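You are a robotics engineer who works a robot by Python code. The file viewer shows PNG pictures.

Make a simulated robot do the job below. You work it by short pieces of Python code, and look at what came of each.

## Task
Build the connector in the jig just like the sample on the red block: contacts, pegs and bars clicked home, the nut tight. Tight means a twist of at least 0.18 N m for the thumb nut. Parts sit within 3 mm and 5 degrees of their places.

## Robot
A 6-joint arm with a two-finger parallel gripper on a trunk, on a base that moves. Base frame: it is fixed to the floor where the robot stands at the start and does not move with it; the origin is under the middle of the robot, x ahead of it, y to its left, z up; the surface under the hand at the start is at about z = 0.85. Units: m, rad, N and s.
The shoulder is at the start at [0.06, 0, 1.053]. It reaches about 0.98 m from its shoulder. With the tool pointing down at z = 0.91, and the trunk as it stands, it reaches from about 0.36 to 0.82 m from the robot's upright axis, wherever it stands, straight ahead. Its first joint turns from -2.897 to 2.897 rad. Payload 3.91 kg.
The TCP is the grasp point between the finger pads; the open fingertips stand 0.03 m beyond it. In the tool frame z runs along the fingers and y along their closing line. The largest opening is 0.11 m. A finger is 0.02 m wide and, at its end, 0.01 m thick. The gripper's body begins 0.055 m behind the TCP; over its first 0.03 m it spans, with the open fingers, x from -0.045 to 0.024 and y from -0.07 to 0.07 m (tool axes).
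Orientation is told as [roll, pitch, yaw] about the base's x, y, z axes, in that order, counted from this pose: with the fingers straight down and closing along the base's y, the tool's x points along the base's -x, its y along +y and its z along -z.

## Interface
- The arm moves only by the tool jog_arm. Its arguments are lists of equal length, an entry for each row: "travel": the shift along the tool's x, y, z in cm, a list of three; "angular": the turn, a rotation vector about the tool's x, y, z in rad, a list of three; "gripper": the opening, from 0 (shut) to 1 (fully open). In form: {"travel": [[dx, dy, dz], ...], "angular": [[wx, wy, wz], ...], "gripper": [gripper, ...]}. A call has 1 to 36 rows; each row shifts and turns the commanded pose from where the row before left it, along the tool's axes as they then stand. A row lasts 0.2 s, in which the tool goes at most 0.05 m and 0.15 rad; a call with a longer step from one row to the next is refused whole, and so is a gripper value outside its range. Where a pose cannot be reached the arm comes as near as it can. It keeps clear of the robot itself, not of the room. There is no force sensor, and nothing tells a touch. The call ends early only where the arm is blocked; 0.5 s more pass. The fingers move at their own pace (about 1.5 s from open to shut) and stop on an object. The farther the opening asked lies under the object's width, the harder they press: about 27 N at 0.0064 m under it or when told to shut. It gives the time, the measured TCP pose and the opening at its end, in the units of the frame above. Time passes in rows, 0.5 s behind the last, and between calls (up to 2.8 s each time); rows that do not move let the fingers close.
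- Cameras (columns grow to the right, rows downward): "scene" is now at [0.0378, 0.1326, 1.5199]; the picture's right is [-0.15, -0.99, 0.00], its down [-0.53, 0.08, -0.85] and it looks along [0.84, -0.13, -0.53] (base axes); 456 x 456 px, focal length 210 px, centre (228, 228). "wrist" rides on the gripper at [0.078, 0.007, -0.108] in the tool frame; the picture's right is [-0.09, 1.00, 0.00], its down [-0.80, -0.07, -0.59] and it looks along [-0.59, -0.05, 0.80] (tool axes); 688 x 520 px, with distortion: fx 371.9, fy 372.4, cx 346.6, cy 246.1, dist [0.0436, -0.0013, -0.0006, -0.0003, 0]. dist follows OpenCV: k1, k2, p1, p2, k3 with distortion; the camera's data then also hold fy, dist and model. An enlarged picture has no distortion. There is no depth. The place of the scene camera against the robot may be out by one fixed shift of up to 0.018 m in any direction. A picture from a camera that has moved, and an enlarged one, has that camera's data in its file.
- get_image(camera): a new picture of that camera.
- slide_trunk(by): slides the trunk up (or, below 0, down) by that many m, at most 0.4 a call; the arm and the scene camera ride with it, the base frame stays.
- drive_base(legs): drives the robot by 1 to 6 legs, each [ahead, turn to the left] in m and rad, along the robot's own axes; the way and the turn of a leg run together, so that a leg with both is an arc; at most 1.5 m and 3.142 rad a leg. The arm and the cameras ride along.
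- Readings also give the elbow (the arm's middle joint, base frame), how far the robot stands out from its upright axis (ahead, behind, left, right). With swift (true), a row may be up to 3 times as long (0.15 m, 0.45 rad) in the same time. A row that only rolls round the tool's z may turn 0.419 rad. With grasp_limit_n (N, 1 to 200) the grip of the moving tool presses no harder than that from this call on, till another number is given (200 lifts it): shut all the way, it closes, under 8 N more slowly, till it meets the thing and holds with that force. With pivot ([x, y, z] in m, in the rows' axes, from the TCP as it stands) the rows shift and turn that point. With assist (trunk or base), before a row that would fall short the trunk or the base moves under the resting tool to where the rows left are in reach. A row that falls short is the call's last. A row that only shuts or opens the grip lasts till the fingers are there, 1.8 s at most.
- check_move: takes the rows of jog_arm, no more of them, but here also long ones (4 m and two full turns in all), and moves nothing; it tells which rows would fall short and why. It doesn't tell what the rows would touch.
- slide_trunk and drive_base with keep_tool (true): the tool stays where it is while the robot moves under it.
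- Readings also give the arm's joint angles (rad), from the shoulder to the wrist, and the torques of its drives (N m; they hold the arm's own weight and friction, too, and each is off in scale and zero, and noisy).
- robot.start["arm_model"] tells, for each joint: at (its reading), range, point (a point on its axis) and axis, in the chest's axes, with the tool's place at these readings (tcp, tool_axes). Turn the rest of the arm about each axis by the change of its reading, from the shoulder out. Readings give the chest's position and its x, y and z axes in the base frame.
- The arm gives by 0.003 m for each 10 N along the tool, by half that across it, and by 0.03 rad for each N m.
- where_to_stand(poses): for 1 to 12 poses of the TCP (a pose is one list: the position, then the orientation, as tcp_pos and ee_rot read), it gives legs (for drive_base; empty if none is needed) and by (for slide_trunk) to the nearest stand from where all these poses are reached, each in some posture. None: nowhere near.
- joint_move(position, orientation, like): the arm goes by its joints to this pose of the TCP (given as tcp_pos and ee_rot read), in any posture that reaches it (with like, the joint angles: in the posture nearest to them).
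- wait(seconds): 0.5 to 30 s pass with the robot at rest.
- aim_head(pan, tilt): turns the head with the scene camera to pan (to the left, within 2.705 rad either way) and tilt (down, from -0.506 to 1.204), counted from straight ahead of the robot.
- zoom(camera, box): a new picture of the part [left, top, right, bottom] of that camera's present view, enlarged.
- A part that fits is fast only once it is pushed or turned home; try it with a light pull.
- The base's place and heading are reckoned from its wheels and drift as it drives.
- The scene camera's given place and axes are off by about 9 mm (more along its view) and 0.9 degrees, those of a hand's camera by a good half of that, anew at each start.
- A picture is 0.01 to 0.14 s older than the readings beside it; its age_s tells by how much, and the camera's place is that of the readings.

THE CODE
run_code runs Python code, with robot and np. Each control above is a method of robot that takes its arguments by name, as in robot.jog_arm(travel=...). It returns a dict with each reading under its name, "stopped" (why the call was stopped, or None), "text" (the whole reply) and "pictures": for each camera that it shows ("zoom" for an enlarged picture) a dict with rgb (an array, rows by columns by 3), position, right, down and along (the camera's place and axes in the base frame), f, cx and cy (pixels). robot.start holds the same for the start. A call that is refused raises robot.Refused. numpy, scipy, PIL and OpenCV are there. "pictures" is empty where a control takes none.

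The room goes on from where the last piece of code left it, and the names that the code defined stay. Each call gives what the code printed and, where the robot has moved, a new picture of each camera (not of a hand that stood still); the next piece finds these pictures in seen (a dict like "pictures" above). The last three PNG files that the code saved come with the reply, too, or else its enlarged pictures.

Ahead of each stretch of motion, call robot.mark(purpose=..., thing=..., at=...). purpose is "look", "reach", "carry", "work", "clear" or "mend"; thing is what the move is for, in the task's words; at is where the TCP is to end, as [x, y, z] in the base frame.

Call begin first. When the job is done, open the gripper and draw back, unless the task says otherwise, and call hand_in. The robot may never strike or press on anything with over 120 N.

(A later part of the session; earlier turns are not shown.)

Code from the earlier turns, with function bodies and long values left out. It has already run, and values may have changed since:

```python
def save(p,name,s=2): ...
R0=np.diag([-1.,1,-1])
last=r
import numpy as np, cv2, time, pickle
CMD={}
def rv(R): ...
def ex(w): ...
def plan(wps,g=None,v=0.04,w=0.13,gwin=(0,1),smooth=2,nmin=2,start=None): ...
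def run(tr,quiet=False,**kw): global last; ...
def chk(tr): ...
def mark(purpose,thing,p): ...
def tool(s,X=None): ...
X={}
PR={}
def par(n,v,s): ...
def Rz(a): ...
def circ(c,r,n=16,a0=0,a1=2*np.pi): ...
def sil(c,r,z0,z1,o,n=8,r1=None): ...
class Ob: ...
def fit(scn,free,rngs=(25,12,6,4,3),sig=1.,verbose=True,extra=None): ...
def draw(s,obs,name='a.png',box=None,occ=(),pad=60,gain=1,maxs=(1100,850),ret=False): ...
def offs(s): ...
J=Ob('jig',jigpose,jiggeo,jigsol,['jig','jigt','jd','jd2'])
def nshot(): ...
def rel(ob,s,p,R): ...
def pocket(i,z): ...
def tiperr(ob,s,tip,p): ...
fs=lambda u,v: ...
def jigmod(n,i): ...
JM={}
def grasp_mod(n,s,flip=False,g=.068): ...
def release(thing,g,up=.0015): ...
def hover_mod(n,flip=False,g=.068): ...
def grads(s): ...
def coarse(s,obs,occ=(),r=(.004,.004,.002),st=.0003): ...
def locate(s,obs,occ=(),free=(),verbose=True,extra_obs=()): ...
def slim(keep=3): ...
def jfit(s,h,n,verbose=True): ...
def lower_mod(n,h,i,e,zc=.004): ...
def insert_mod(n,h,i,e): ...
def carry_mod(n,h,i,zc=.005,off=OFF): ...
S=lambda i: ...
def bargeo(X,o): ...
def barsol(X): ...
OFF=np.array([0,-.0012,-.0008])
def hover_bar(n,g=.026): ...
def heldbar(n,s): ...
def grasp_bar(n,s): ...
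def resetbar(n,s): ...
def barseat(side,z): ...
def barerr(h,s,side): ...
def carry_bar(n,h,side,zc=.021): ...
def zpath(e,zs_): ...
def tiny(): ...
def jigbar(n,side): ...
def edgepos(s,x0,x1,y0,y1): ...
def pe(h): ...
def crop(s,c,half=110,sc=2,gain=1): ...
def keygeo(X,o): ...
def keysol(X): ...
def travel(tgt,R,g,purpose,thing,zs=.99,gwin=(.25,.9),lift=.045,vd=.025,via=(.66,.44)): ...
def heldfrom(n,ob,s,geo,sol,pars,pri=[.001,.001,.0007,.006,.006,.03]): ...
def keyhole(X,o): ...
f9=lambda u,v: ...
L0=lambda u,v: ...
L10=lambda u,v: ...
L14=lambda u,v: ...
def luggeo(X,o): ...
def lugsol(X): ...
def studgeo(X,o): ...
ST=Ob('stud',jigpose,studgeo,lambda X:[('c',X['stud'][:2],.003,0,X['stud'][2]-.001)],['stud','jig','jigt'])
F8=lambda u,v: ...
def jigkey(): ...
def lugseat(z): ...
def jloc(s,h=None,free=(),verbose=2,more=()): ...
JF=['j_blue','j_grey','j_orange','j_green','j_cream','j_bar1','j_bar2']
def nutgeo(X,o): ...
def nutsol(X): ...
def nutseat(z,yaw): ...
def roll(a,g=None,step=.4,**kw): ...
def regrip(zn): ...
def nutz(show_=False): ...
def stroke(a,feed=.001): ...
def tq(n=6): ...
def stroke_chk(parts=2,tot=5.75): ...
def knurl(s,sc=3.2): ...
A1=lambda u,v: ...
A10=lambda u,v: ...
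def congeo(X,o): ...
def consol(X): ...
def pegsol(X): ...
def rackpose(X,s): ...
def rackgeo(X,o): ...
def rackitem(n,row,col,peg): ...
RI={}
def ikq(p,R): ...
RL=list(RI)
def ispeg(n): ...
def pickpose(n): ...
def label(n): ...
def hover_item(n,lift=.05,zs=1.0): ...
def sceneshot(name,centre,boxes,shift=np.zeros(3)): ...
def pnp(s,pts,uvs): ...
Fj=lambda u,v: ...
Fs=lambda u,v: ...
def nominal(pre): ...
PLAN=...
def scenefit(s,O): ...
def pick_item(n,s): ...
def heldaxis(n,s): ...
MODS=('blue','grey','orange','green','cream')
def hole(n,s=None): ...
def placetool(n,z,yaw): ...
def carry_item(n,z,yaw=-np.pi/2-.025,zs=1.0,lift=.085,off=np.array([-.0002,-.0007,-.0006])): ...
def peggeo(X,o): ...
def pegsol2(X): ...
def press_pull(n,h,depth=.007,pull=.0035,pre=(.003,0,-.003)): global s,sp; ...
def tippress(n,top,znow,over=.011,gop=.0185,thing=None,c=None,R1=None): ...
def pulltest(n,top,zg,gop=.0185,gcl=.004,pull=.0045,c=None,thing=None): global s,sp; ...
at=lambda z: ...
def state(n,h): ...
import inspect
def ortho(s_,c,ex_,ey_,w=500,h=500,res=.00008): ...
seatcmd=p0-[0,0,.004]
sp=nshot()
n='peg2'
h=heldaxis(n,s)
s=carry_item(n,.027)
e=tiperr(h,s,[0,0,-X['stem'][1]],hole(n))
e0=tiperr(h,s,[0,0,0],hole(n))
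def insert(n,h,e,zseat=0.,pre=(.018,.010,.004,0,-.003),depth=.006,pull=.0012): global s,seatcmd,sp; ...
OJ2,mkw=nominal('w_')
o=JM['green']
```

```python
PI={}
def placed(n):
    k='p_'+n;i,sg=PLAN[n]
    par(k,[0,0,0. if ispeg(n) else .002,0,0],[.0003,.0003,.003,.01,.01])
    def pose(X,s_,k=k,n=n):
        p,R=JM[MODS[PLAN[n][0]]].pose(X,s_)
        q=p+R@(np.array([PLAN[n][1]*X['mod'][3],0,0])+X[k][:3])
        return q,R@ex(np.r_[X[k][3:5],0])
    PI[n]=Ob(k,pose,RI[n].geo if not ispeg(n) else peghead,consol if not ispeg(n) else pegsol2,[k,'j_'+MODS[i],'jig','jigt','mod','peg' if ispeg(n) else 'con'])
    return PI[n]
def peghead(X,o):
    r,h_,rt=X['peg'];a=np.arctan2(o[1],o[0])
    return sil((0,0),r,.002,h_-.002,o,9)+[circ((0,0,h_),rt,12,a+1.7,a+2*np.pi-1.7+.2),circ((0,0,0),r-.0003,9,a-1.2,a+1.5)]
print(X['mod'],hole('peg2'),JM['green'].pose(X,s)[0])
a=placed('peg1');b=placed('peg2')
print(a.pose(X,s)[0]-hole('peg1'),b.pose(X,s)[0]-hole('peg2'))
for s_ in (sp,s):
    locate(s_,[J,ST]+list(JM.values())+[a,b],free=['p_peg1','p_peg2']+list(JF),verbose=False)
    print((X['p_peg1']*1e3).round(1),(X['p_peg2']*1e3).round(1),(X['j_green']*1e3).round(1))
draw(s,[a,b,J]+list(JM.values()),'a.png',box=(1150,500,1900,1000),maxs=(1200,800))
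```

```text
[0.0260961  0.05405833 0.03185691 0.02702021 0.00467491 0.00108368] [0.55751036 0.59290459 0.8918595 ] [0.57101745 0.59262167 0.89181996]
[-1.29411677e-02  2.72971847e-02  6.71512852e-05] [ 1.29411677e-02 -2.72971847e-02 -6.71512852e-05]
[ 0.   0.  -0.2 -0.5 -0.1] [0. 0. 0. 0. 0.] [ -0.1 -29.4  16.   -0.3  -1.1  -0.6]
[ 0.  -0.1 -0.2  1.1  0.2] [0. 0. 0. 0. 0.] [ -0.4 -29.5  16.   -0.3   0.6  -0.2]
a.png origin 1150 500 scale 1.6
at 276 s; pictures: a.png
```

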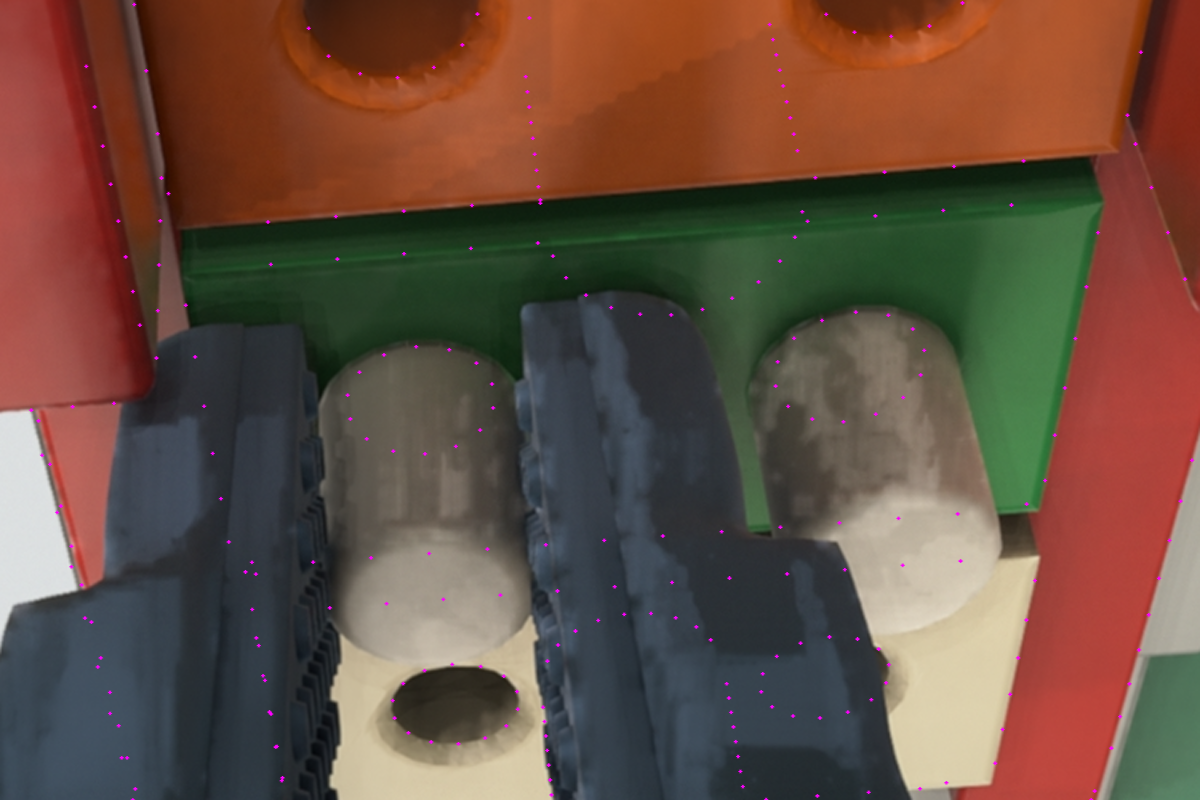

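```python
def placed(n):
    k='p_'+n;i,sg=PLAN[n]
    par(k,[0,0,0. if ispeg(n) else .002,0,0],[.0003,.0003,.003,.01,.01])
    def pose(X,s_,k=k,n=n):
        p,R=JM[MODS[PLAN[n][0]]].pose(X,s_)
        q=p+R@(np.array([0,-PLAN[n][1]*X['mod'][3]/2,0])+X[k][:3])
        return q,R@ex(np.r_[X[k][3:5],0])
    PI[n]=Ob(k,pose,congeo if not ispeg(n) else peghead,consol if not ispeg(n) else pegsol2,[k,'j_'+MODS[i],'jig','jigt','mod','peg' if ispeg(n) else 'con'])
    return PI[n]
a=placed('peg1');b=placed('peg2')
print(a.pose(X,s)[0]-hole('peg1'),b.pose(X,s)[0]-hole('peg2'))
for s_ in (sp,s):
    locate(s_,[J,ST]+list(JM.values())+[a,b],free=['p_peg1','p_peg2']+list(JF),verbose=False)
    print((X['p_peg1']*1e3).round(1),(X['p_peg2']*1e3).round(1),(X['j_green']*1e3).round(1),(tool(s_)[0]-hole('peg2'))*1e3)
draw(s,[a,b,J]+list(JM.values()),'a.png',box=(1150,500,1900,1000),maxs=(1200,800))
```

```text
[0. 0. 0.] [0. 0. 0.]
[-0.1 -0.  -0.2 -2.9 -0.5] [ 0.   0.3  0.1 -2.6 -0.9] [ -0.1 -29.5  16.1  -0.4   1.    3.1] [ 0.26106785  9.76799956 34.7479884 ]
[-0.1  0.  -0.2 -3.  -0.3] [-0.1  0.  -0.5  0.6  1.1] [ -0.4 -29.7  16.1  -0.2   2.2   3.3] [ 0.17190805  9.88868104 34.93498505]
a.png origin 1150 500 scale 1.6
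at 276 s; pictures: a.png
```

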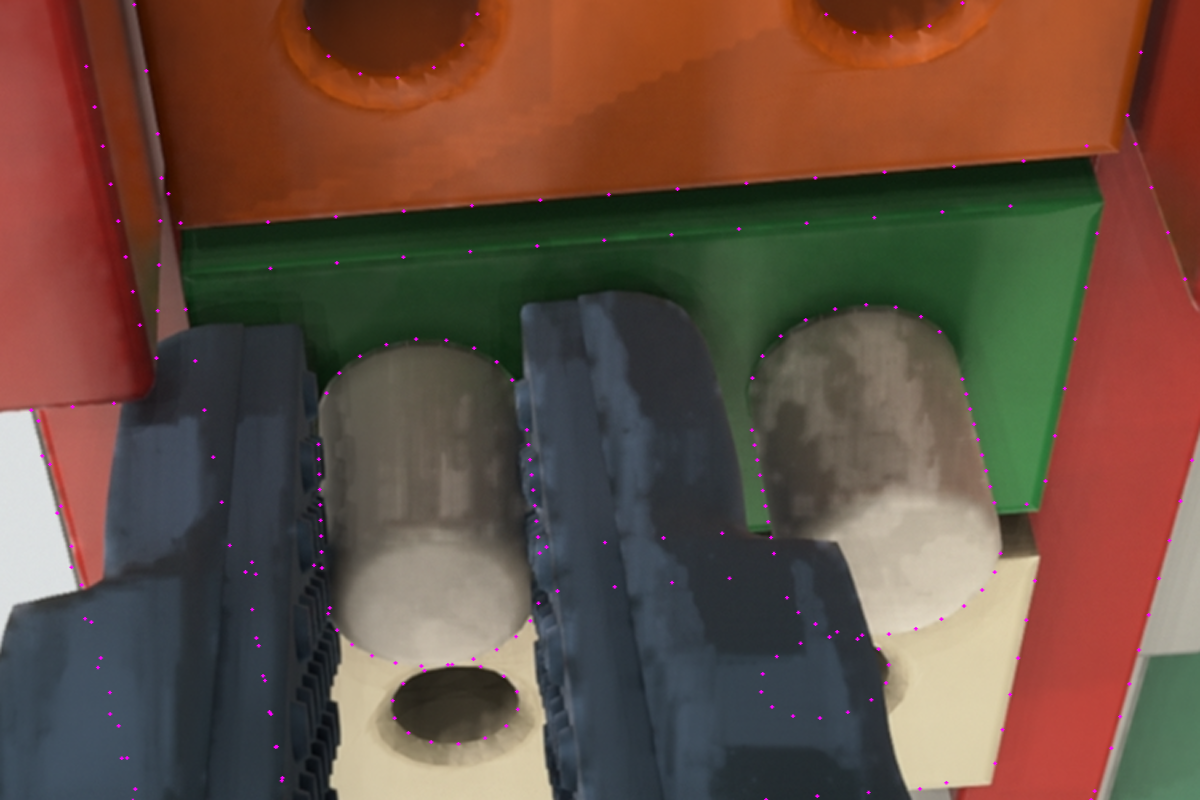

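```python
release('white peg',.0172,up=-.001)
n='peg3';s=hover_item(n)
```

```text
t 282.1 p [1.0353 0.1761 0.9772] err mm [ 0.9 -0.1 -0.6] mrad [ 3. -3. -3.] op 0.0235 q [0.286, 1.026, 0.0, 0.777, -0.014, 1.189, 0.113] tau [-0.35, -26.94, 0.29, -9.46, -0.03, -0.21, 0.04]
r [69.9 25.   2.8  2.1] d [ 0.7  0.3 -0.7  1.4 -1.5  0.7]
a.png origin 700 100 scale 0.571
at 282 s; pictures: scene, wrist, a.png
```

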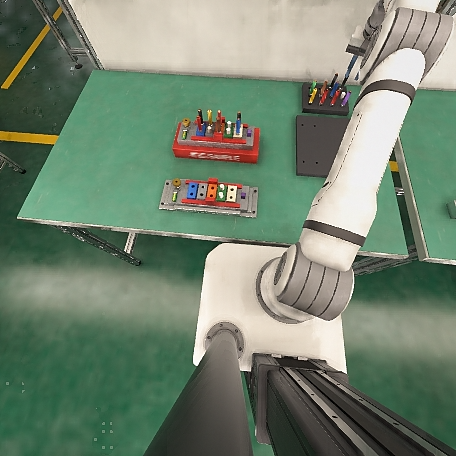

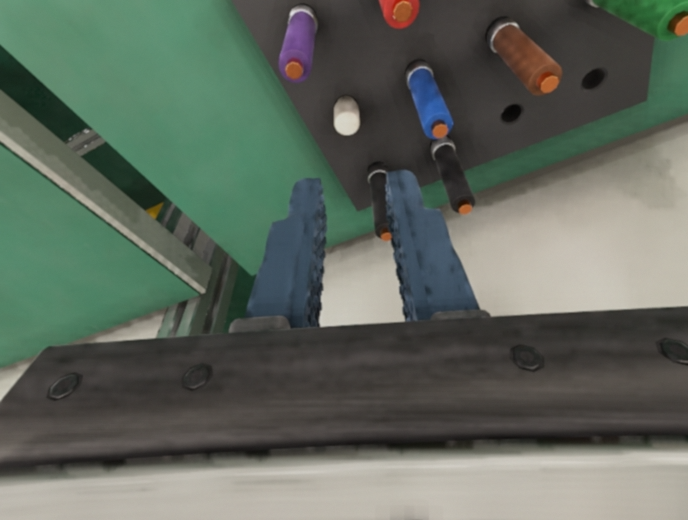

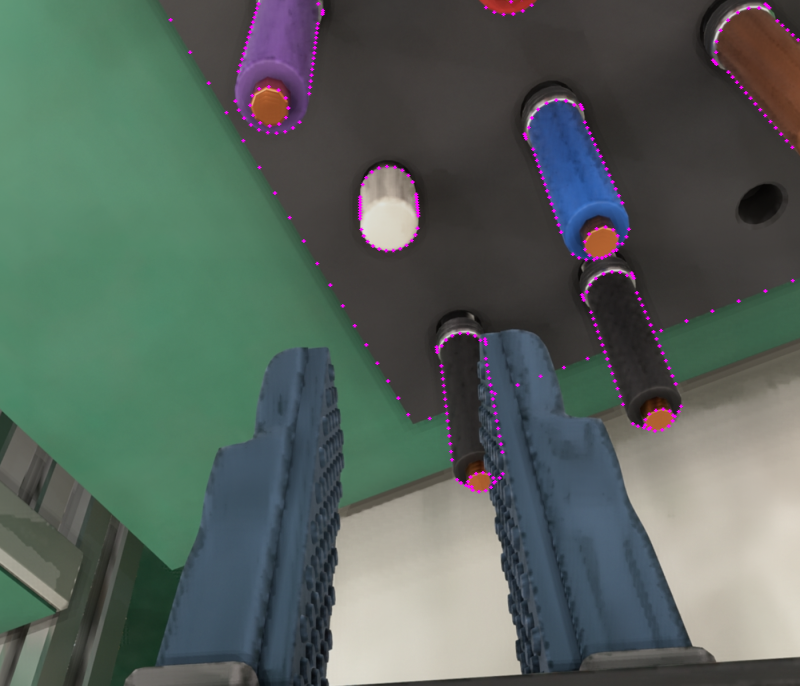

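```python
s,_=pick_item(n,s)
h=heldaxis(n,s);h.geo=peggeo;h.solids=pegsol2
print(X['h_'+n].round(4),last['opening'])
```

```text
t 283.7 p [1.0344 0.1768 0.907 ] err mm [ 0.7  2.2 -0.6] mrad [-4.  2. -1.] op 0.0218 q [0.283, 1.087, 0.0, 0.843, -0.028, 1.066, 0.124] tau [-1.05, -26.37, 0.3, -9.88, -0.04, -0.03, 0.0]
t 284.3 p [1.0346 0.1765 0.9071] err mm [ 0.8  1.9 -0.5] mrad [-3.  4. -1.] op 0.0114 q [0.283, 1.089, 0.0, 0.84, -0.03, 1.07, 0.124] tau [-1.18, -26.38, 0.15, -10.45, 0.03, -0.21, 0.11]
held [ 3.000e-04 -1.300e-03  3.740e-02 -3.740e-02  1.462e-01 -3.619e-01] off [0.8 2.  0.7]
a.png origin 1000 450 scale 0.875
[ 3.000e-04 -1.000e-04  3.740e-02  0.000e+00  1.497e-01  0.000e+00] 0.0114
at 284 s; pictures: scene, wrist, a.png
```

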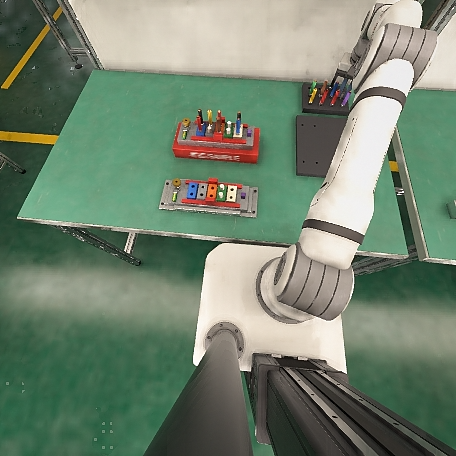

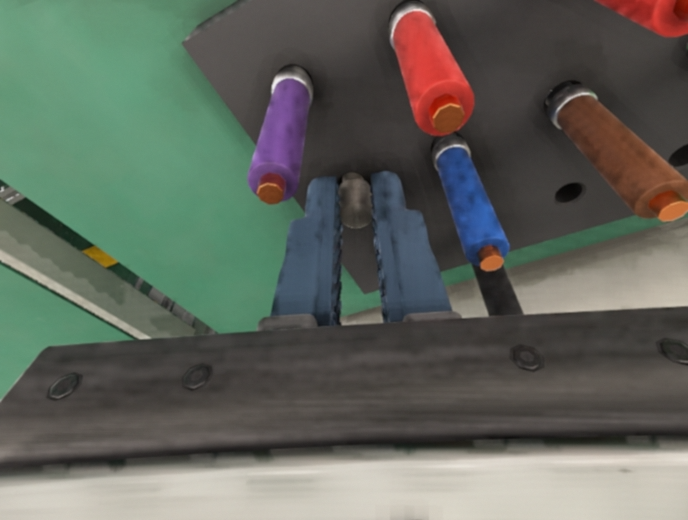

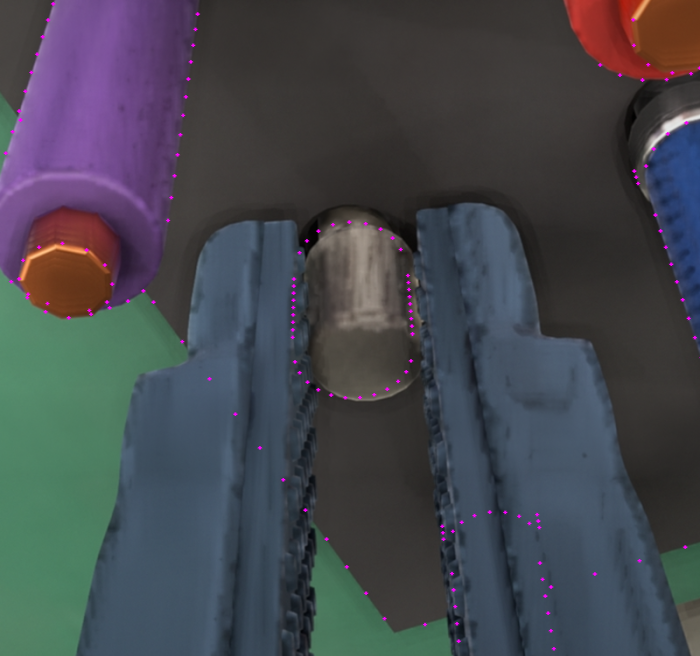

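```python
s=carry_item(n,.027)
def approach(n,h,L):
    global e,e0
    locate(s,[J,ST]+list(JM.values())+list(PI.values()),extra_obs=[h],free=[h.name]+list(JF),verbose=False)
    print('held',X['h_'+n].round(4),'off',(offs(s)[0]*1e3).round(1))
    e=tiperr(h,s,[0,0,-L],hole(n));e0=tiperr(h,s,[0,0,0],hole(n))
    print('axis',h.pose(X,s)[1][:,2].round(3),'module',(X['j_'+MODS[PLAN[n][0]]]*1e3).round(1))
    draw(s,[h,J]+list(JM.values())+list(PI.values()),'a.png',box=(1000,350,1800,1200),maxs=(800,850));slim()
approach(n,h,X['stem'][1])
```

```text
t 289.8 p [0.5609 0.6571 0.9543] err mm [ 0.9 -1.2 -2.3] mrad [-6. -2. -4.] op 0.0114 q [-0.859, 0.251, 0.0, 2.25, -0.145, 0.766, 2.562] tau [-0.98, -11.96, 0.43, -6.73, -0.18, 0.07, 0.11]
held [ 0.     -0.0002  0.0372  0.017   0.1559 -0.    ] off [ 1.1  0.5 -1.7]
tip err mm [1.03 0.7  8.65]
tip err mm [ 1.27  0.71 26.22]
axis [0.014 0.    1.   ] module [ 0.2 29.9 16.2 -2.  -1.3 -2. ]
a.png origin 1000 350 scale 1.0
at 290 s; pictures: scene, wrist, a.png
```

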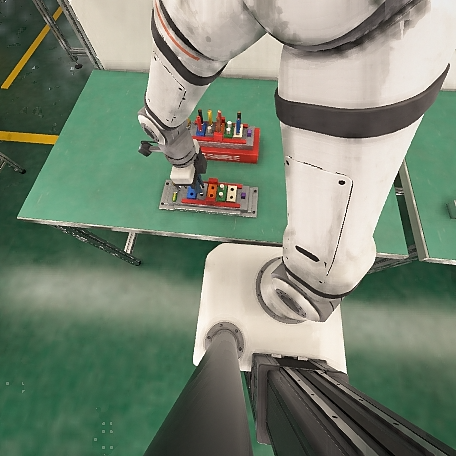

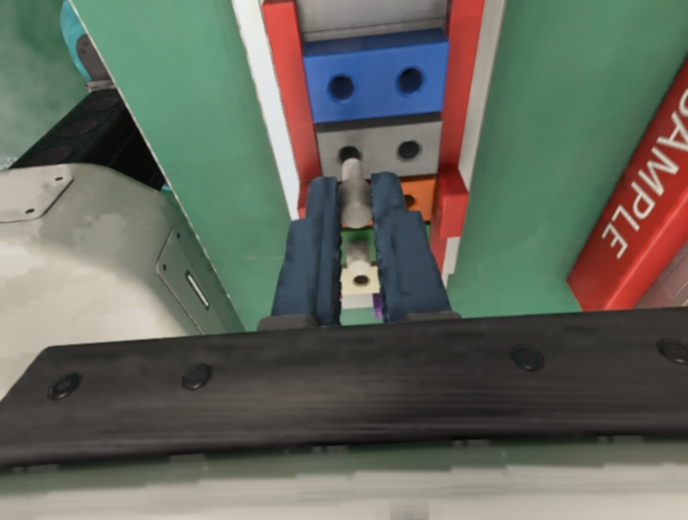

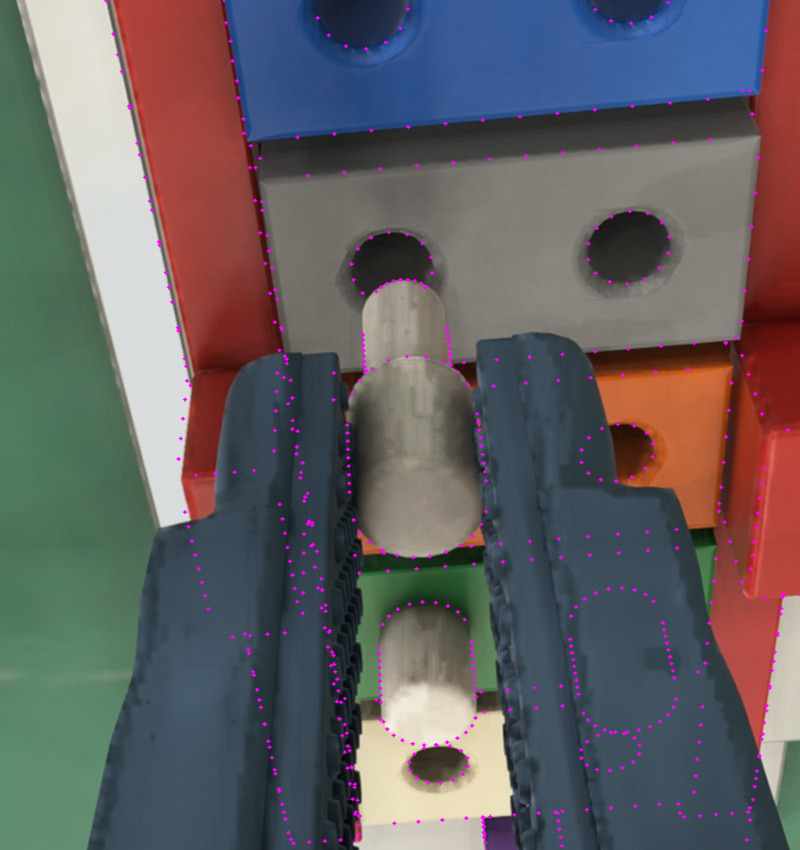

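```python
neutral=insert(n,h,np.r_[(e[:2]+e0[:2])/2,e0[2]+.0005],pre=(.021,.014,.007,.002,-.002),depth=.0062,pull=.0014)
def checkplaced(n,s_,show_=False):
    b=PI.get(n) or placed(n)
    locate(s_,[J,ST]+list(JM.values())+list(PI.values()),free=['p_'+n]+list(JF),verbose=False)
    print(n,'placed',(X['p_'+n]*1e3).round(1),'module',(X['j_'+MODS[PLAN[n][0]]]*1e3).round(1),'tool over hole',((tool(s_)[0]-hole(n))*1e3).round(1))
checkplaced(n,sp);checkplaced(n,s)
```

```text
t 291.2 p [0.5596 0.6586 0.9278] err mm [0.7 0.9 4.1] mrad [-6. -4. -3.] op 0.0114 q [-0.862, 0.309, 0.0, 2.269, -0.161, 0.688, 2.585] tau [-0.35, -8.75, 0.14, -3.83, 0.23, -0.56, -0.03]
tip err mm [-0.01  0.03 -0.57]
press defl [0.5 1.  4.2] held [-2.000e-04 -1.000e-04  3.720e-02 -4.000e-04  1.515e-01  0.000e+00]
t 292.1 p [0.5601 0.6563 0.9283] err mm [ 1.2 -1.4 -2. ] mrad [-3. -2. -1.] op 0.0114 q [-0.859, 0.302, 0.0, 2.272, -0.155, 0.688, 2.578] tau [-0.74, -13.28, 0.11, -6.85, -0.25, 0.34, 0.12]
tip err mm [-0.03  0.11 -0.26]
held [-1.00e-04 -0.00e+00  3.71e-02 -3.00e-04  1.53e-01  0.00e+00]
tool rise 0.49 pull defl [ 0.8  0.3 -1.9]
peg3 placed [-0.1  0.  -0.7 -1.3  1.1] module [-0.1 30.2 15.9 -2.1  1.  -0.2] tool over hole [ 0.1  5.9 36. ]
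peg3 placed [ 0.   0.  -0.4 -1.1 -0.6] module [ 0.1 29.5 16.2  0.9 -0.3  1.6] tool over hole [ 0.1  5.9 36.4]
at 292 s; pictures: scene, wrist, a.png
```

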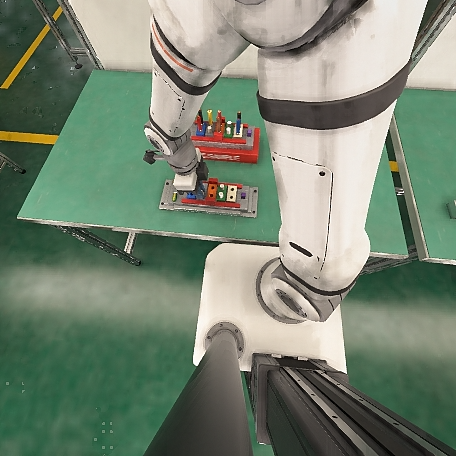

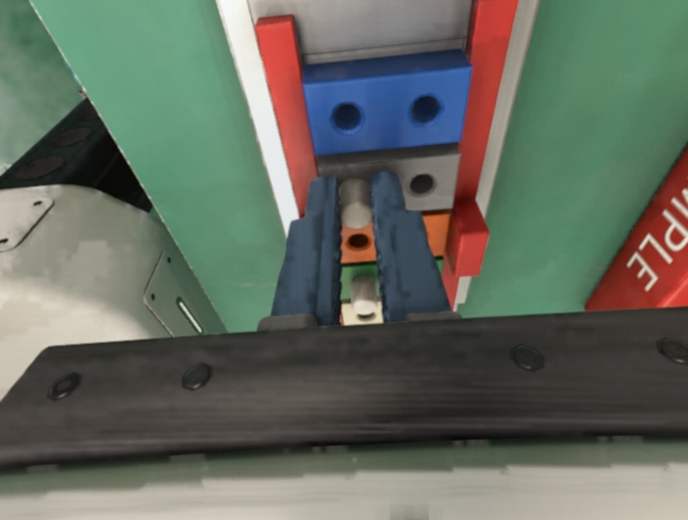

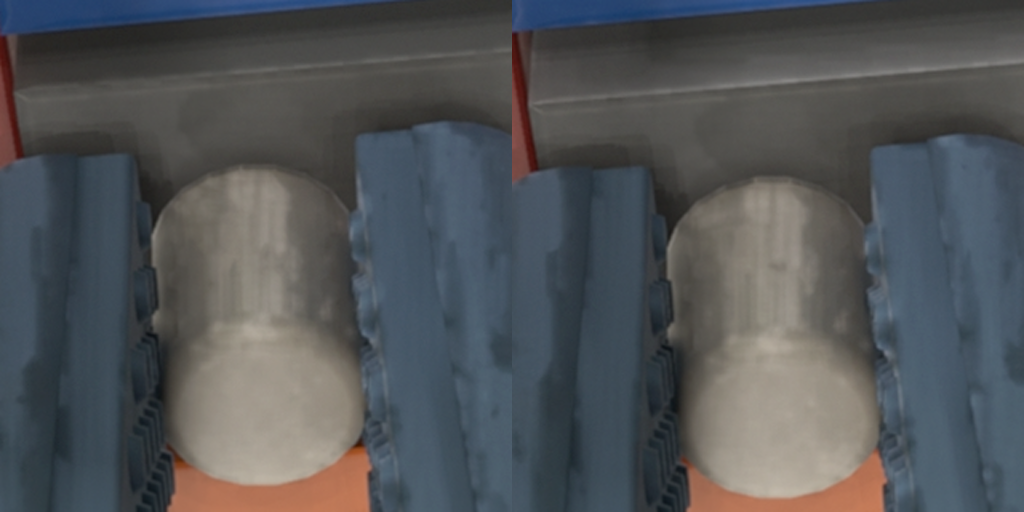

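```python
def fingerpts(g):
    P=[]
    for sg in(-1,1):
        for z in np.arange(.0323,-.056,-.004):
            t=.010 if z>.006 else (.015 if z>-.015 else .022);w=.010 if z>.006 else .013
            for x in np.linspace(-w,w,5):
                for y in(0,t/2,t): P.append((x,sg*(g/2+y),z))
    for x in np.linspace(-.045,.024,8):
        for y in np.linspace(-.07,.07,15):P.append((x,y,-.055))
    return np.array(P)
def obstacles(skip=()):
    O=[]
    for k in RL:
        if k in skip: continue
        p=RI[k].pose(X,s)[0];O.append((k,p,.0066,p[2]+(X['peg'][1] if ispeg(k) else X['con'][3])))
    for k in PI:
        if k in skip: continue
        p=PI[k].pose(X,s)[0];O.append(('J'+k,p,.0066 if ispeg(k) else .006,p[2]+(X['peg'][1] if ispeg(k) else X['con'][3])))
    return O
def clearance(tr,h=None,skip=(),L=.022,gheld=.0116):
    O=obstacles(skip);best={}
    seq=[(CMD['p'],CMD['R'],CMD['g'])]+list(tr)
    if h is not None:
        hx=X[h.name];Rh=ex(hx[3:])@R0.T if False else None
        pt,Rt_=tool(s);ph,Rh=h.pose(X,s);hp_=Rt_.T@(ph-pt);hR=Rt_.T@Rh
        HP=np.array([hp_+hR@[r*np.cos(a),r*np.sin(a),z] for z,r in[(-L,.0046),(-L/2,.0046),(0,.0065),(.01,.006),(.02,.006),(.03,.006)] for a in np.arange(0,6.28,.785)])
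    for i in range(len(seq)-1):
        for t in np.linspace(0,1,8):
            p=seq[i][0]*(1-t)+seq[i+1][0]*t;R=seq[i][1]@ex(rv(seq[i][1].T@seq[i+1][1])*t);g=max(seq[i][2],seq[i+1][2],gheld if h is not None else 0)
            Q=fingerpts(g)
            if h is not None:Q=np.vstack([Q,HP])
            W=p+Q@R.T
            for k,c,r,top in O:
                dr=np.linalg.norm(W[:,:2]-c[:2],axis=1)-r;dz=W[:,2]-top
                d=np.where((dr>0)&(dz>0),np.hypot(dr,dz),np.maximum(dr,dz)).min()
                if d<best.get(k,(9,))[0]:best[k]=(d,i)
    out=sorted([(round(d*1e3,1),k,i) for k,(d,i) in best.items()])[:4];print('clearance',out,'rows',len(tr));return out[0][0] if out else 99
def hoverplan(n,lift=.05,zs=1.0):
    p,R=pickpose(n);tgt=np.r_[p[:2],.977];p0=CMD['p'].copy();Rm=CMD['R']@ex(rv(CMD['R'].T@R)*.6)
    return plan([(p0+[0,0,lift],None,.025),([.68,.43,zs],Rm),(tgt+[-.04,.01,.015],R),(tgt-OFF,None,.025)],g=.024,gwin=(.25,.9))
for k in ['blue','black2','brown','red2','yellow','red1','black1']:
    p,R=pickpose(k);print(k,p.round(4),RI[k].pose(X,s)[0].round(4),R[:,2].round(2))
keepg=CMD['g'];CMD['g']=.02
clearance(hoverplan('blue'),skip=['peg3']);CMD['g']=keepg
tiny()
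```

```text
blue [1.0369 0.2145 0.9372] [1.0404 0.213  0.873 ] [ 0.11 -0.05 -0.99]
black2 [1.0758 0.2152 0.9357] [1.0855 0.2111 0.873 ] [ 0.3  -0.13 -0.95]
brown [1.0391 0.2543 0.9373] [1.0421 0.253  0.873 ] [ 0.09 -0.04 -1.  ]
red2 [0.997  0.2547 0.9375] [0.997  0.2547 0.873 ] [ 0.  0. -1.]
yellow [0.9986 0.2947 0.9375] [0.9986 0.2947 0.873 ] [ 0.  0. -1.]
red1 [0.9955 0.2148 0.9375] [0.9955 0.2148 0.873 ] [ 0.  0. -1.]
black1 [1.0734 0.1756 0.9354] [1.084  0.1712 0.873 ] [ 0.32 -0.14 -0.94]
clearance [(np.float64(18.5), 'blue', 21), (np.float64(18.9), 'brown', 21), (np.float64(24.3), 'red1', 20), (np.float64(27.6), 'red2', 19)] rows 22
at 292 s; pictures: t.png
```

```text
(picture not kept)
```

```python
release('white peg',.02,up=-.001)
n='blue';s=hover_item(n)
z=robot.zoom(camera='scene',box=[178,100,254,176]);save(z['pictures']['zoom'],'b.png',2)
```

```text
t 297.9 p [1.0372 0.215  0.9762] err mm [ 0.4 -0.7 -1.6] mrad [-2. -1. -2.] op 0.0234 q [0.234, 1.018, 0.0, 0.792, -0.021, 1.211, 0.171] tau [-0.15, -25.82, 0.36, -9.97, -0.05, -0.21, 0.03]
r [70.2 64.9  0.9 -2.8] d [-0.8  0.9  1.1 -1.   0.6  0.5]
a.png origin 700 100 scale 0.571
at 298 s; pictures: scene, wrist, a.png, b.png
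```

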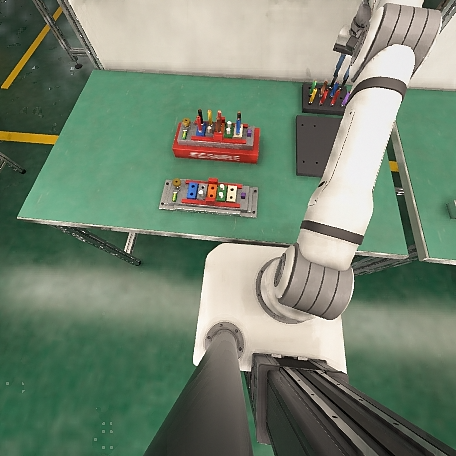

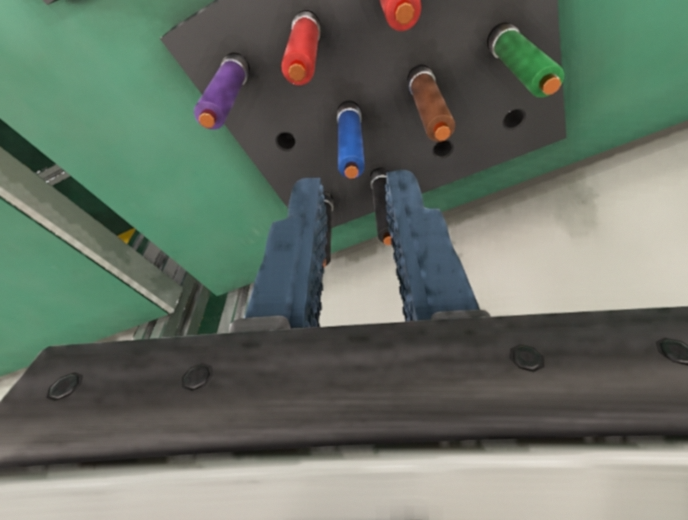

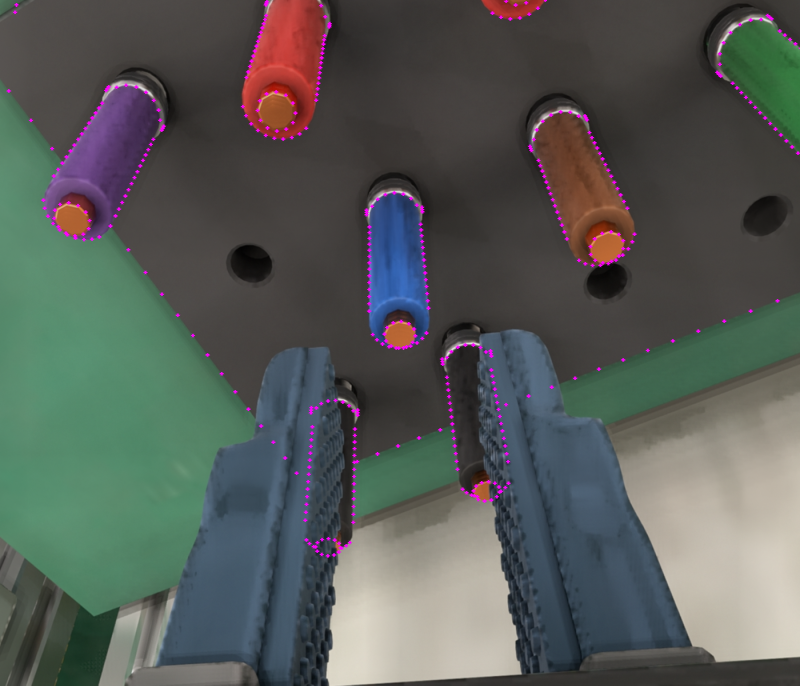

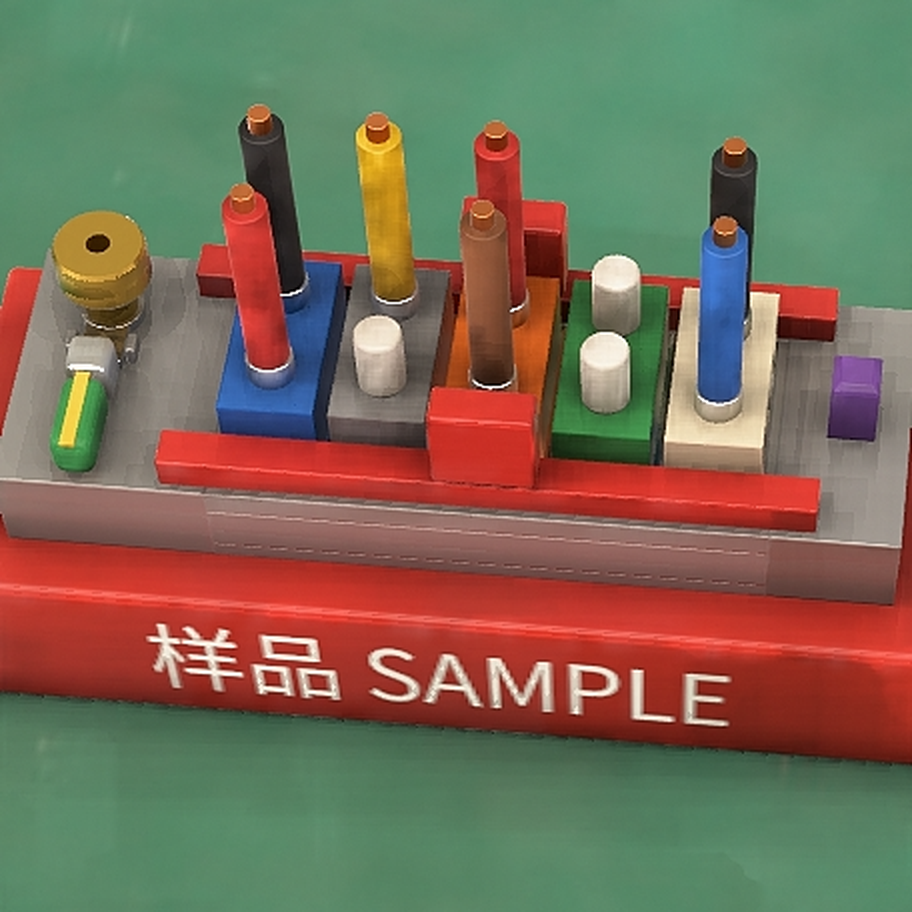

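```python
s,_=pick_item(n,s)
h=heldaxis(n,s)
print(X['h_'+n].round(4),last['opening'])
```

```text
t 299.4 p [1.0373 0.2149 0.9372] err mm [ 0.4  0.2 -0.5] mrad [ 1. -1.  1.] op 0.0219 q [0.234, 1.051, 0.0, 0.834, -0.021, 1.14, 0.162] tau [-0.44, -26.29, 0.26, -10.07, -0.04, -0.04, 0.01]
t 300.2 p [1.0376 0.2149 0.9367] err mm [ 0.6  0.2 -1. ] mrad [ 1. -1.  1.] op 0.0105 q [0.234, 1.052, 0.0, 0.831, -0.021, 1.14, 0.164] tau [-0.69, -26.57, 0.3, -9.49, 0.04, -0.18, -0.01]
held [ 0.0041 -0.001   0.0639 -0.0228  0.1158 -0.357 ] off [ 0.8  0.6 -0.8]
a.png origin 1000 450 scale 0.875
[ 4.100e-03 -1.000e-04  6.390e-02  0.000e+00  1.174e-01  0.000e+00] 0.0105
at 300 s; pictures: scene, wrist, a.png
```

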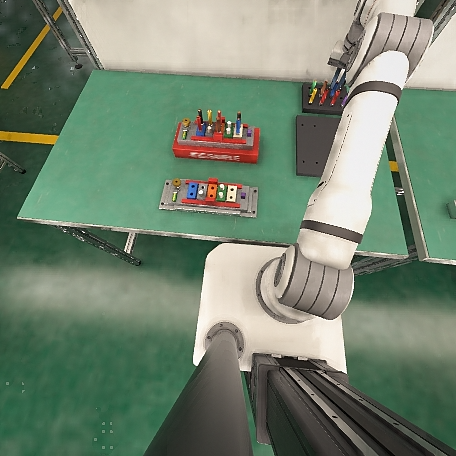

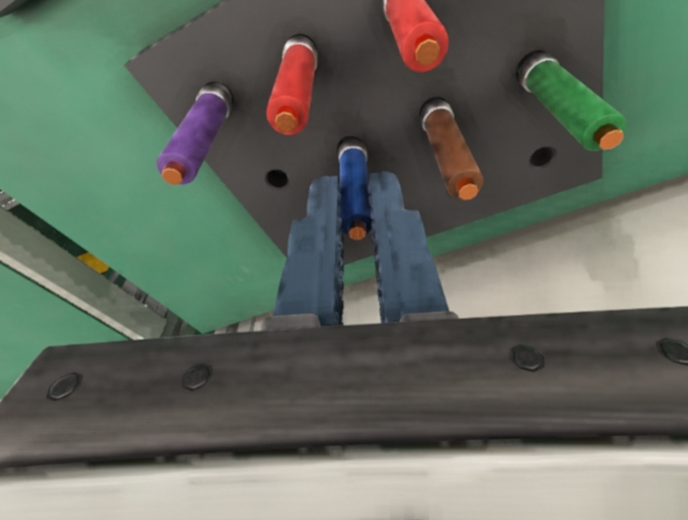

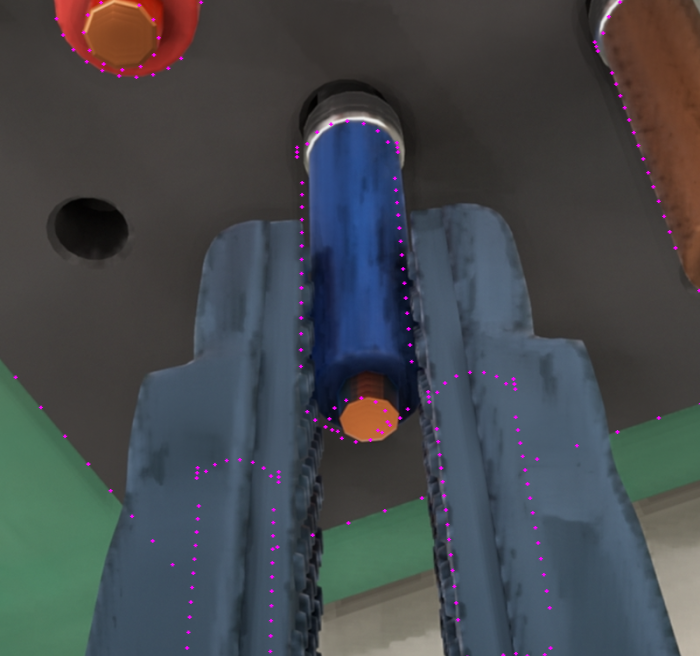

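```python
def carryplan(n,z,lift=.095,zs=1.03,yaw=-np.pi/2-.025,off=np.array([.0005,0,-.0015]),over=.025):
    p,R=placetool(n,z,yaw);p=p-off;p0=CMD['p'].copy();R0_=CMD['R']
    Rm=R0_@ex(rv(R0_.T@R)*.6)
    top=np.r_[p[:2],max(p[2]+over,0)]
    wp=[(p0+[0,0,.03],None,.016),(p0+[0,0,lift-.015],None,.028),(p0+[-.025,.012,lift+.005],None,.03),([.68,.44,zs],Rm),(top+[.008,-.02,.012],R),(top,R,.025),(p,R,.02)]
    return plan(wp,smooth=1),p
tr,p=carryplan(n,.042)
clearance(tr,h,skip=[n],L=.028);chk(tr);print(p)
tiny()
```

```text
clearance [(np.float64(11.0), 'brown', 0), (np.float64(17.3), 'red1', 5), (np.float64(18.1), 'red2', 6), (np.float64(19.1), 'Jpeg2', 21)] rows 22
every row is in reach
[0.55706978 0.56579136 0.9992759 ]
at 300 s; pictures: scene, wrist, t.png
```

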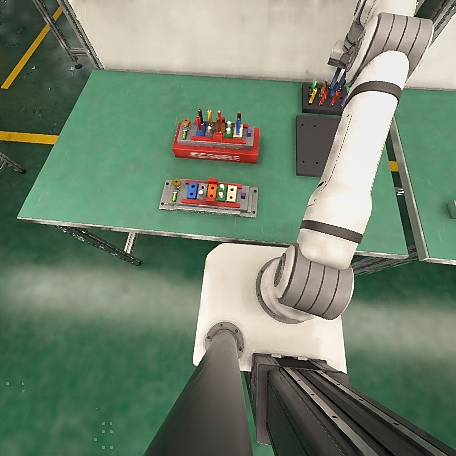

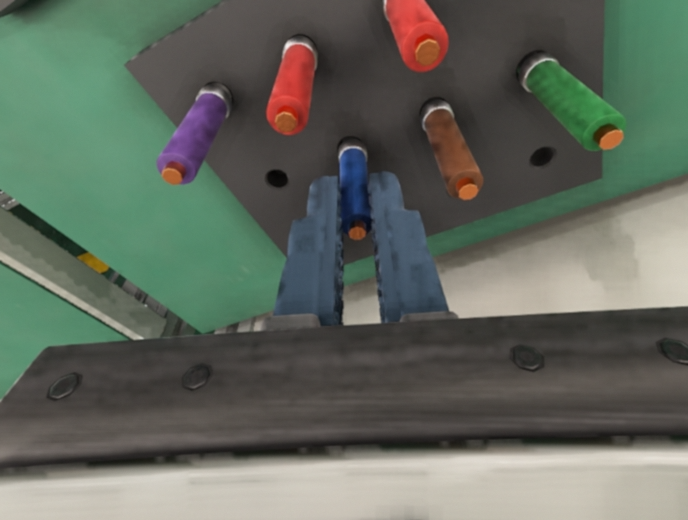

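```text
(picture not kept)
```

```python
mark('carry',label(n),p);run(tr);RL.remove(n);s=nshot()
approach(n,h,.02)
```

```text
t 305.2 p [0.5573 0.5658 0.997 ] err mm [ 0.2  0.  -2.3] mrad [ 1. -3. -0.] op 0.0104 q [-0.658, 0.012, 0.0, 2.403, -0.131, 0.799, 2.344] tau [-0.51, -8.01, 0.56, -7.76, -0.11, 0.17, -0.01]
held [ 4.000e-03 -1.000e-04  6.430e-02 -4.000e-03  1.179e-01  0.000e+00] off [ 0.9  0.6 -2.5]
tip err mm [ 0.79  0.64 20.62]
tip err mm [ 0.6   0.63 40.62]
axis [-0.009 -0.001  1.   ] module [  0.4 -60.2  16.1   1.4   0.3   0.2]
a.png origin 1000 350 scale 1.0
at 305 s; pictures: scene, wrist, a.png
```

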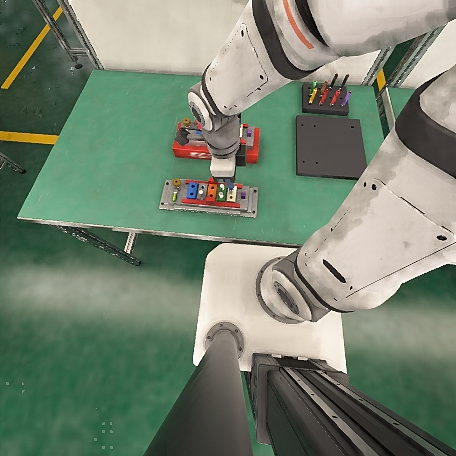

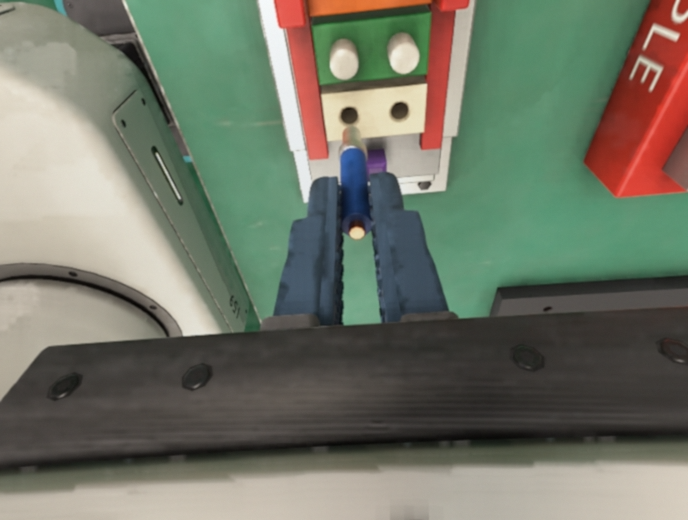

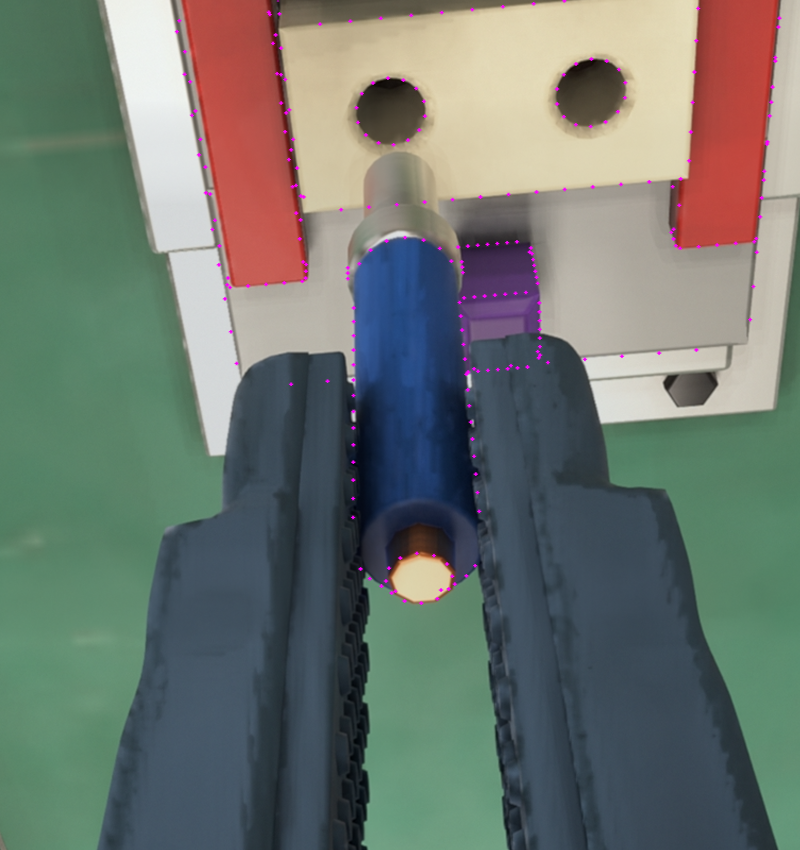

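```python
par('pin',[.00454,.0196,.00385,-.002],[.0001,.003,.0002,.001])
def congeo2(X,o):
    rs,L,rb,cb=X['pin'];a=np.arctan2(o[1],o[0]);rc=X['con'][4]
    return congeo(X,o)+sil((0,0),rs,-L+.004,cb-.006,o,8)+[circ((0,0,-L),rb,9,a-.8,a+1.0),circ((0,0,cb),rc-.0002,9,a-1.1,a+1.4)]+sil((0,0),rc,cb+.001,.003,o,3)
def consol2(X): return consol(X)+[('c',(0,0),X['pin'][0],-X['pin'][1]+.001,0)]
h.geo=congeo2;h.solids=consol2;h.pars=h.pars+['pin']
fit([(s,[h])],['pin'],rngs=(14,8,5,3));fit([(s,[h])],['pin',h.name],rngs=(5,3))
draw(s,[h],'a.png',box=(1250,450,1550,1000),maxs=(600,1000))
```

```text
pin [4.59, 20.11, 3.9, -2.13] +- [0.04, 0.42, 0.18, 0.12]
s109/h_blue:67,0.51
pin [4.54, 20.07, 3.94, -2.14] +- [0.04, 0.49, 0.18, 0.18]
h_blue [4.05, -0.12, 64.25, -1.94, 117.73, 0.0] +- [0.16, 0.02, 0.42, 1.29, 3.75, 0.01]
s109/h_blue:67,0.52
a.png origin 1250 450 scale 1.818
at 305 s; pictures: a.png
```

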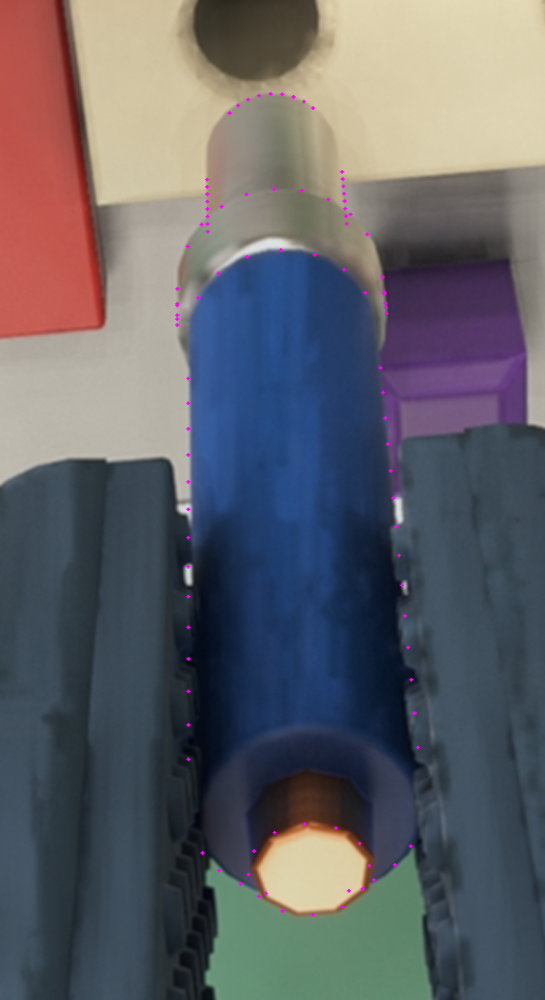

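```python
PR['pin']=(X['pin'].copy(),np.array([1e-5]*4))
e=tiperr(h,s,[0,0,-X['pin'][1]],hole(n));e0=tiperr(h,s,[0,0,0],hole(n))
neutral=insert(n,h,np.r_[e[:2],e0[2]+.001],zseat=.0021,pre=(.029,.021,.014,.007,.002,-.002),depth=.006,pull=None)
checkplaced(n,sp)
```

```text
tip err mm [ 0.7   0.65 20.58]
tip err mm [ 0.56  0.64 40.65]
t 306.9 p [0.5578 0.5655 0.9575] err mm [1.4 0.4 3.8] mrad [-1. -5.  1.] op 0.0104 q [-0.66, 0.103, 0.0, 2.449, -0.154, 0.667, 2.375] tau [-0.87, -5.96, -0.19, -3.8, 0.08, -0.35, -0.02]
tip err mm [ 0.05 -0.54  1.3 ]
press defl [0.7 0.8 3.7] held [ 3.900e-03 -1.000e-04  6.440e-02 -4.800e-03  1.184e-01  0.000e+00]
blue placed [-0.3 -0.   1.6 -4.   1.8] module [  0.  -59.9  16.1  -0.5  -1.8  -4.6] tool over hole [-0.1  3.3 65.7]
at 307 s; pictures: scene, wrist, a.png
```

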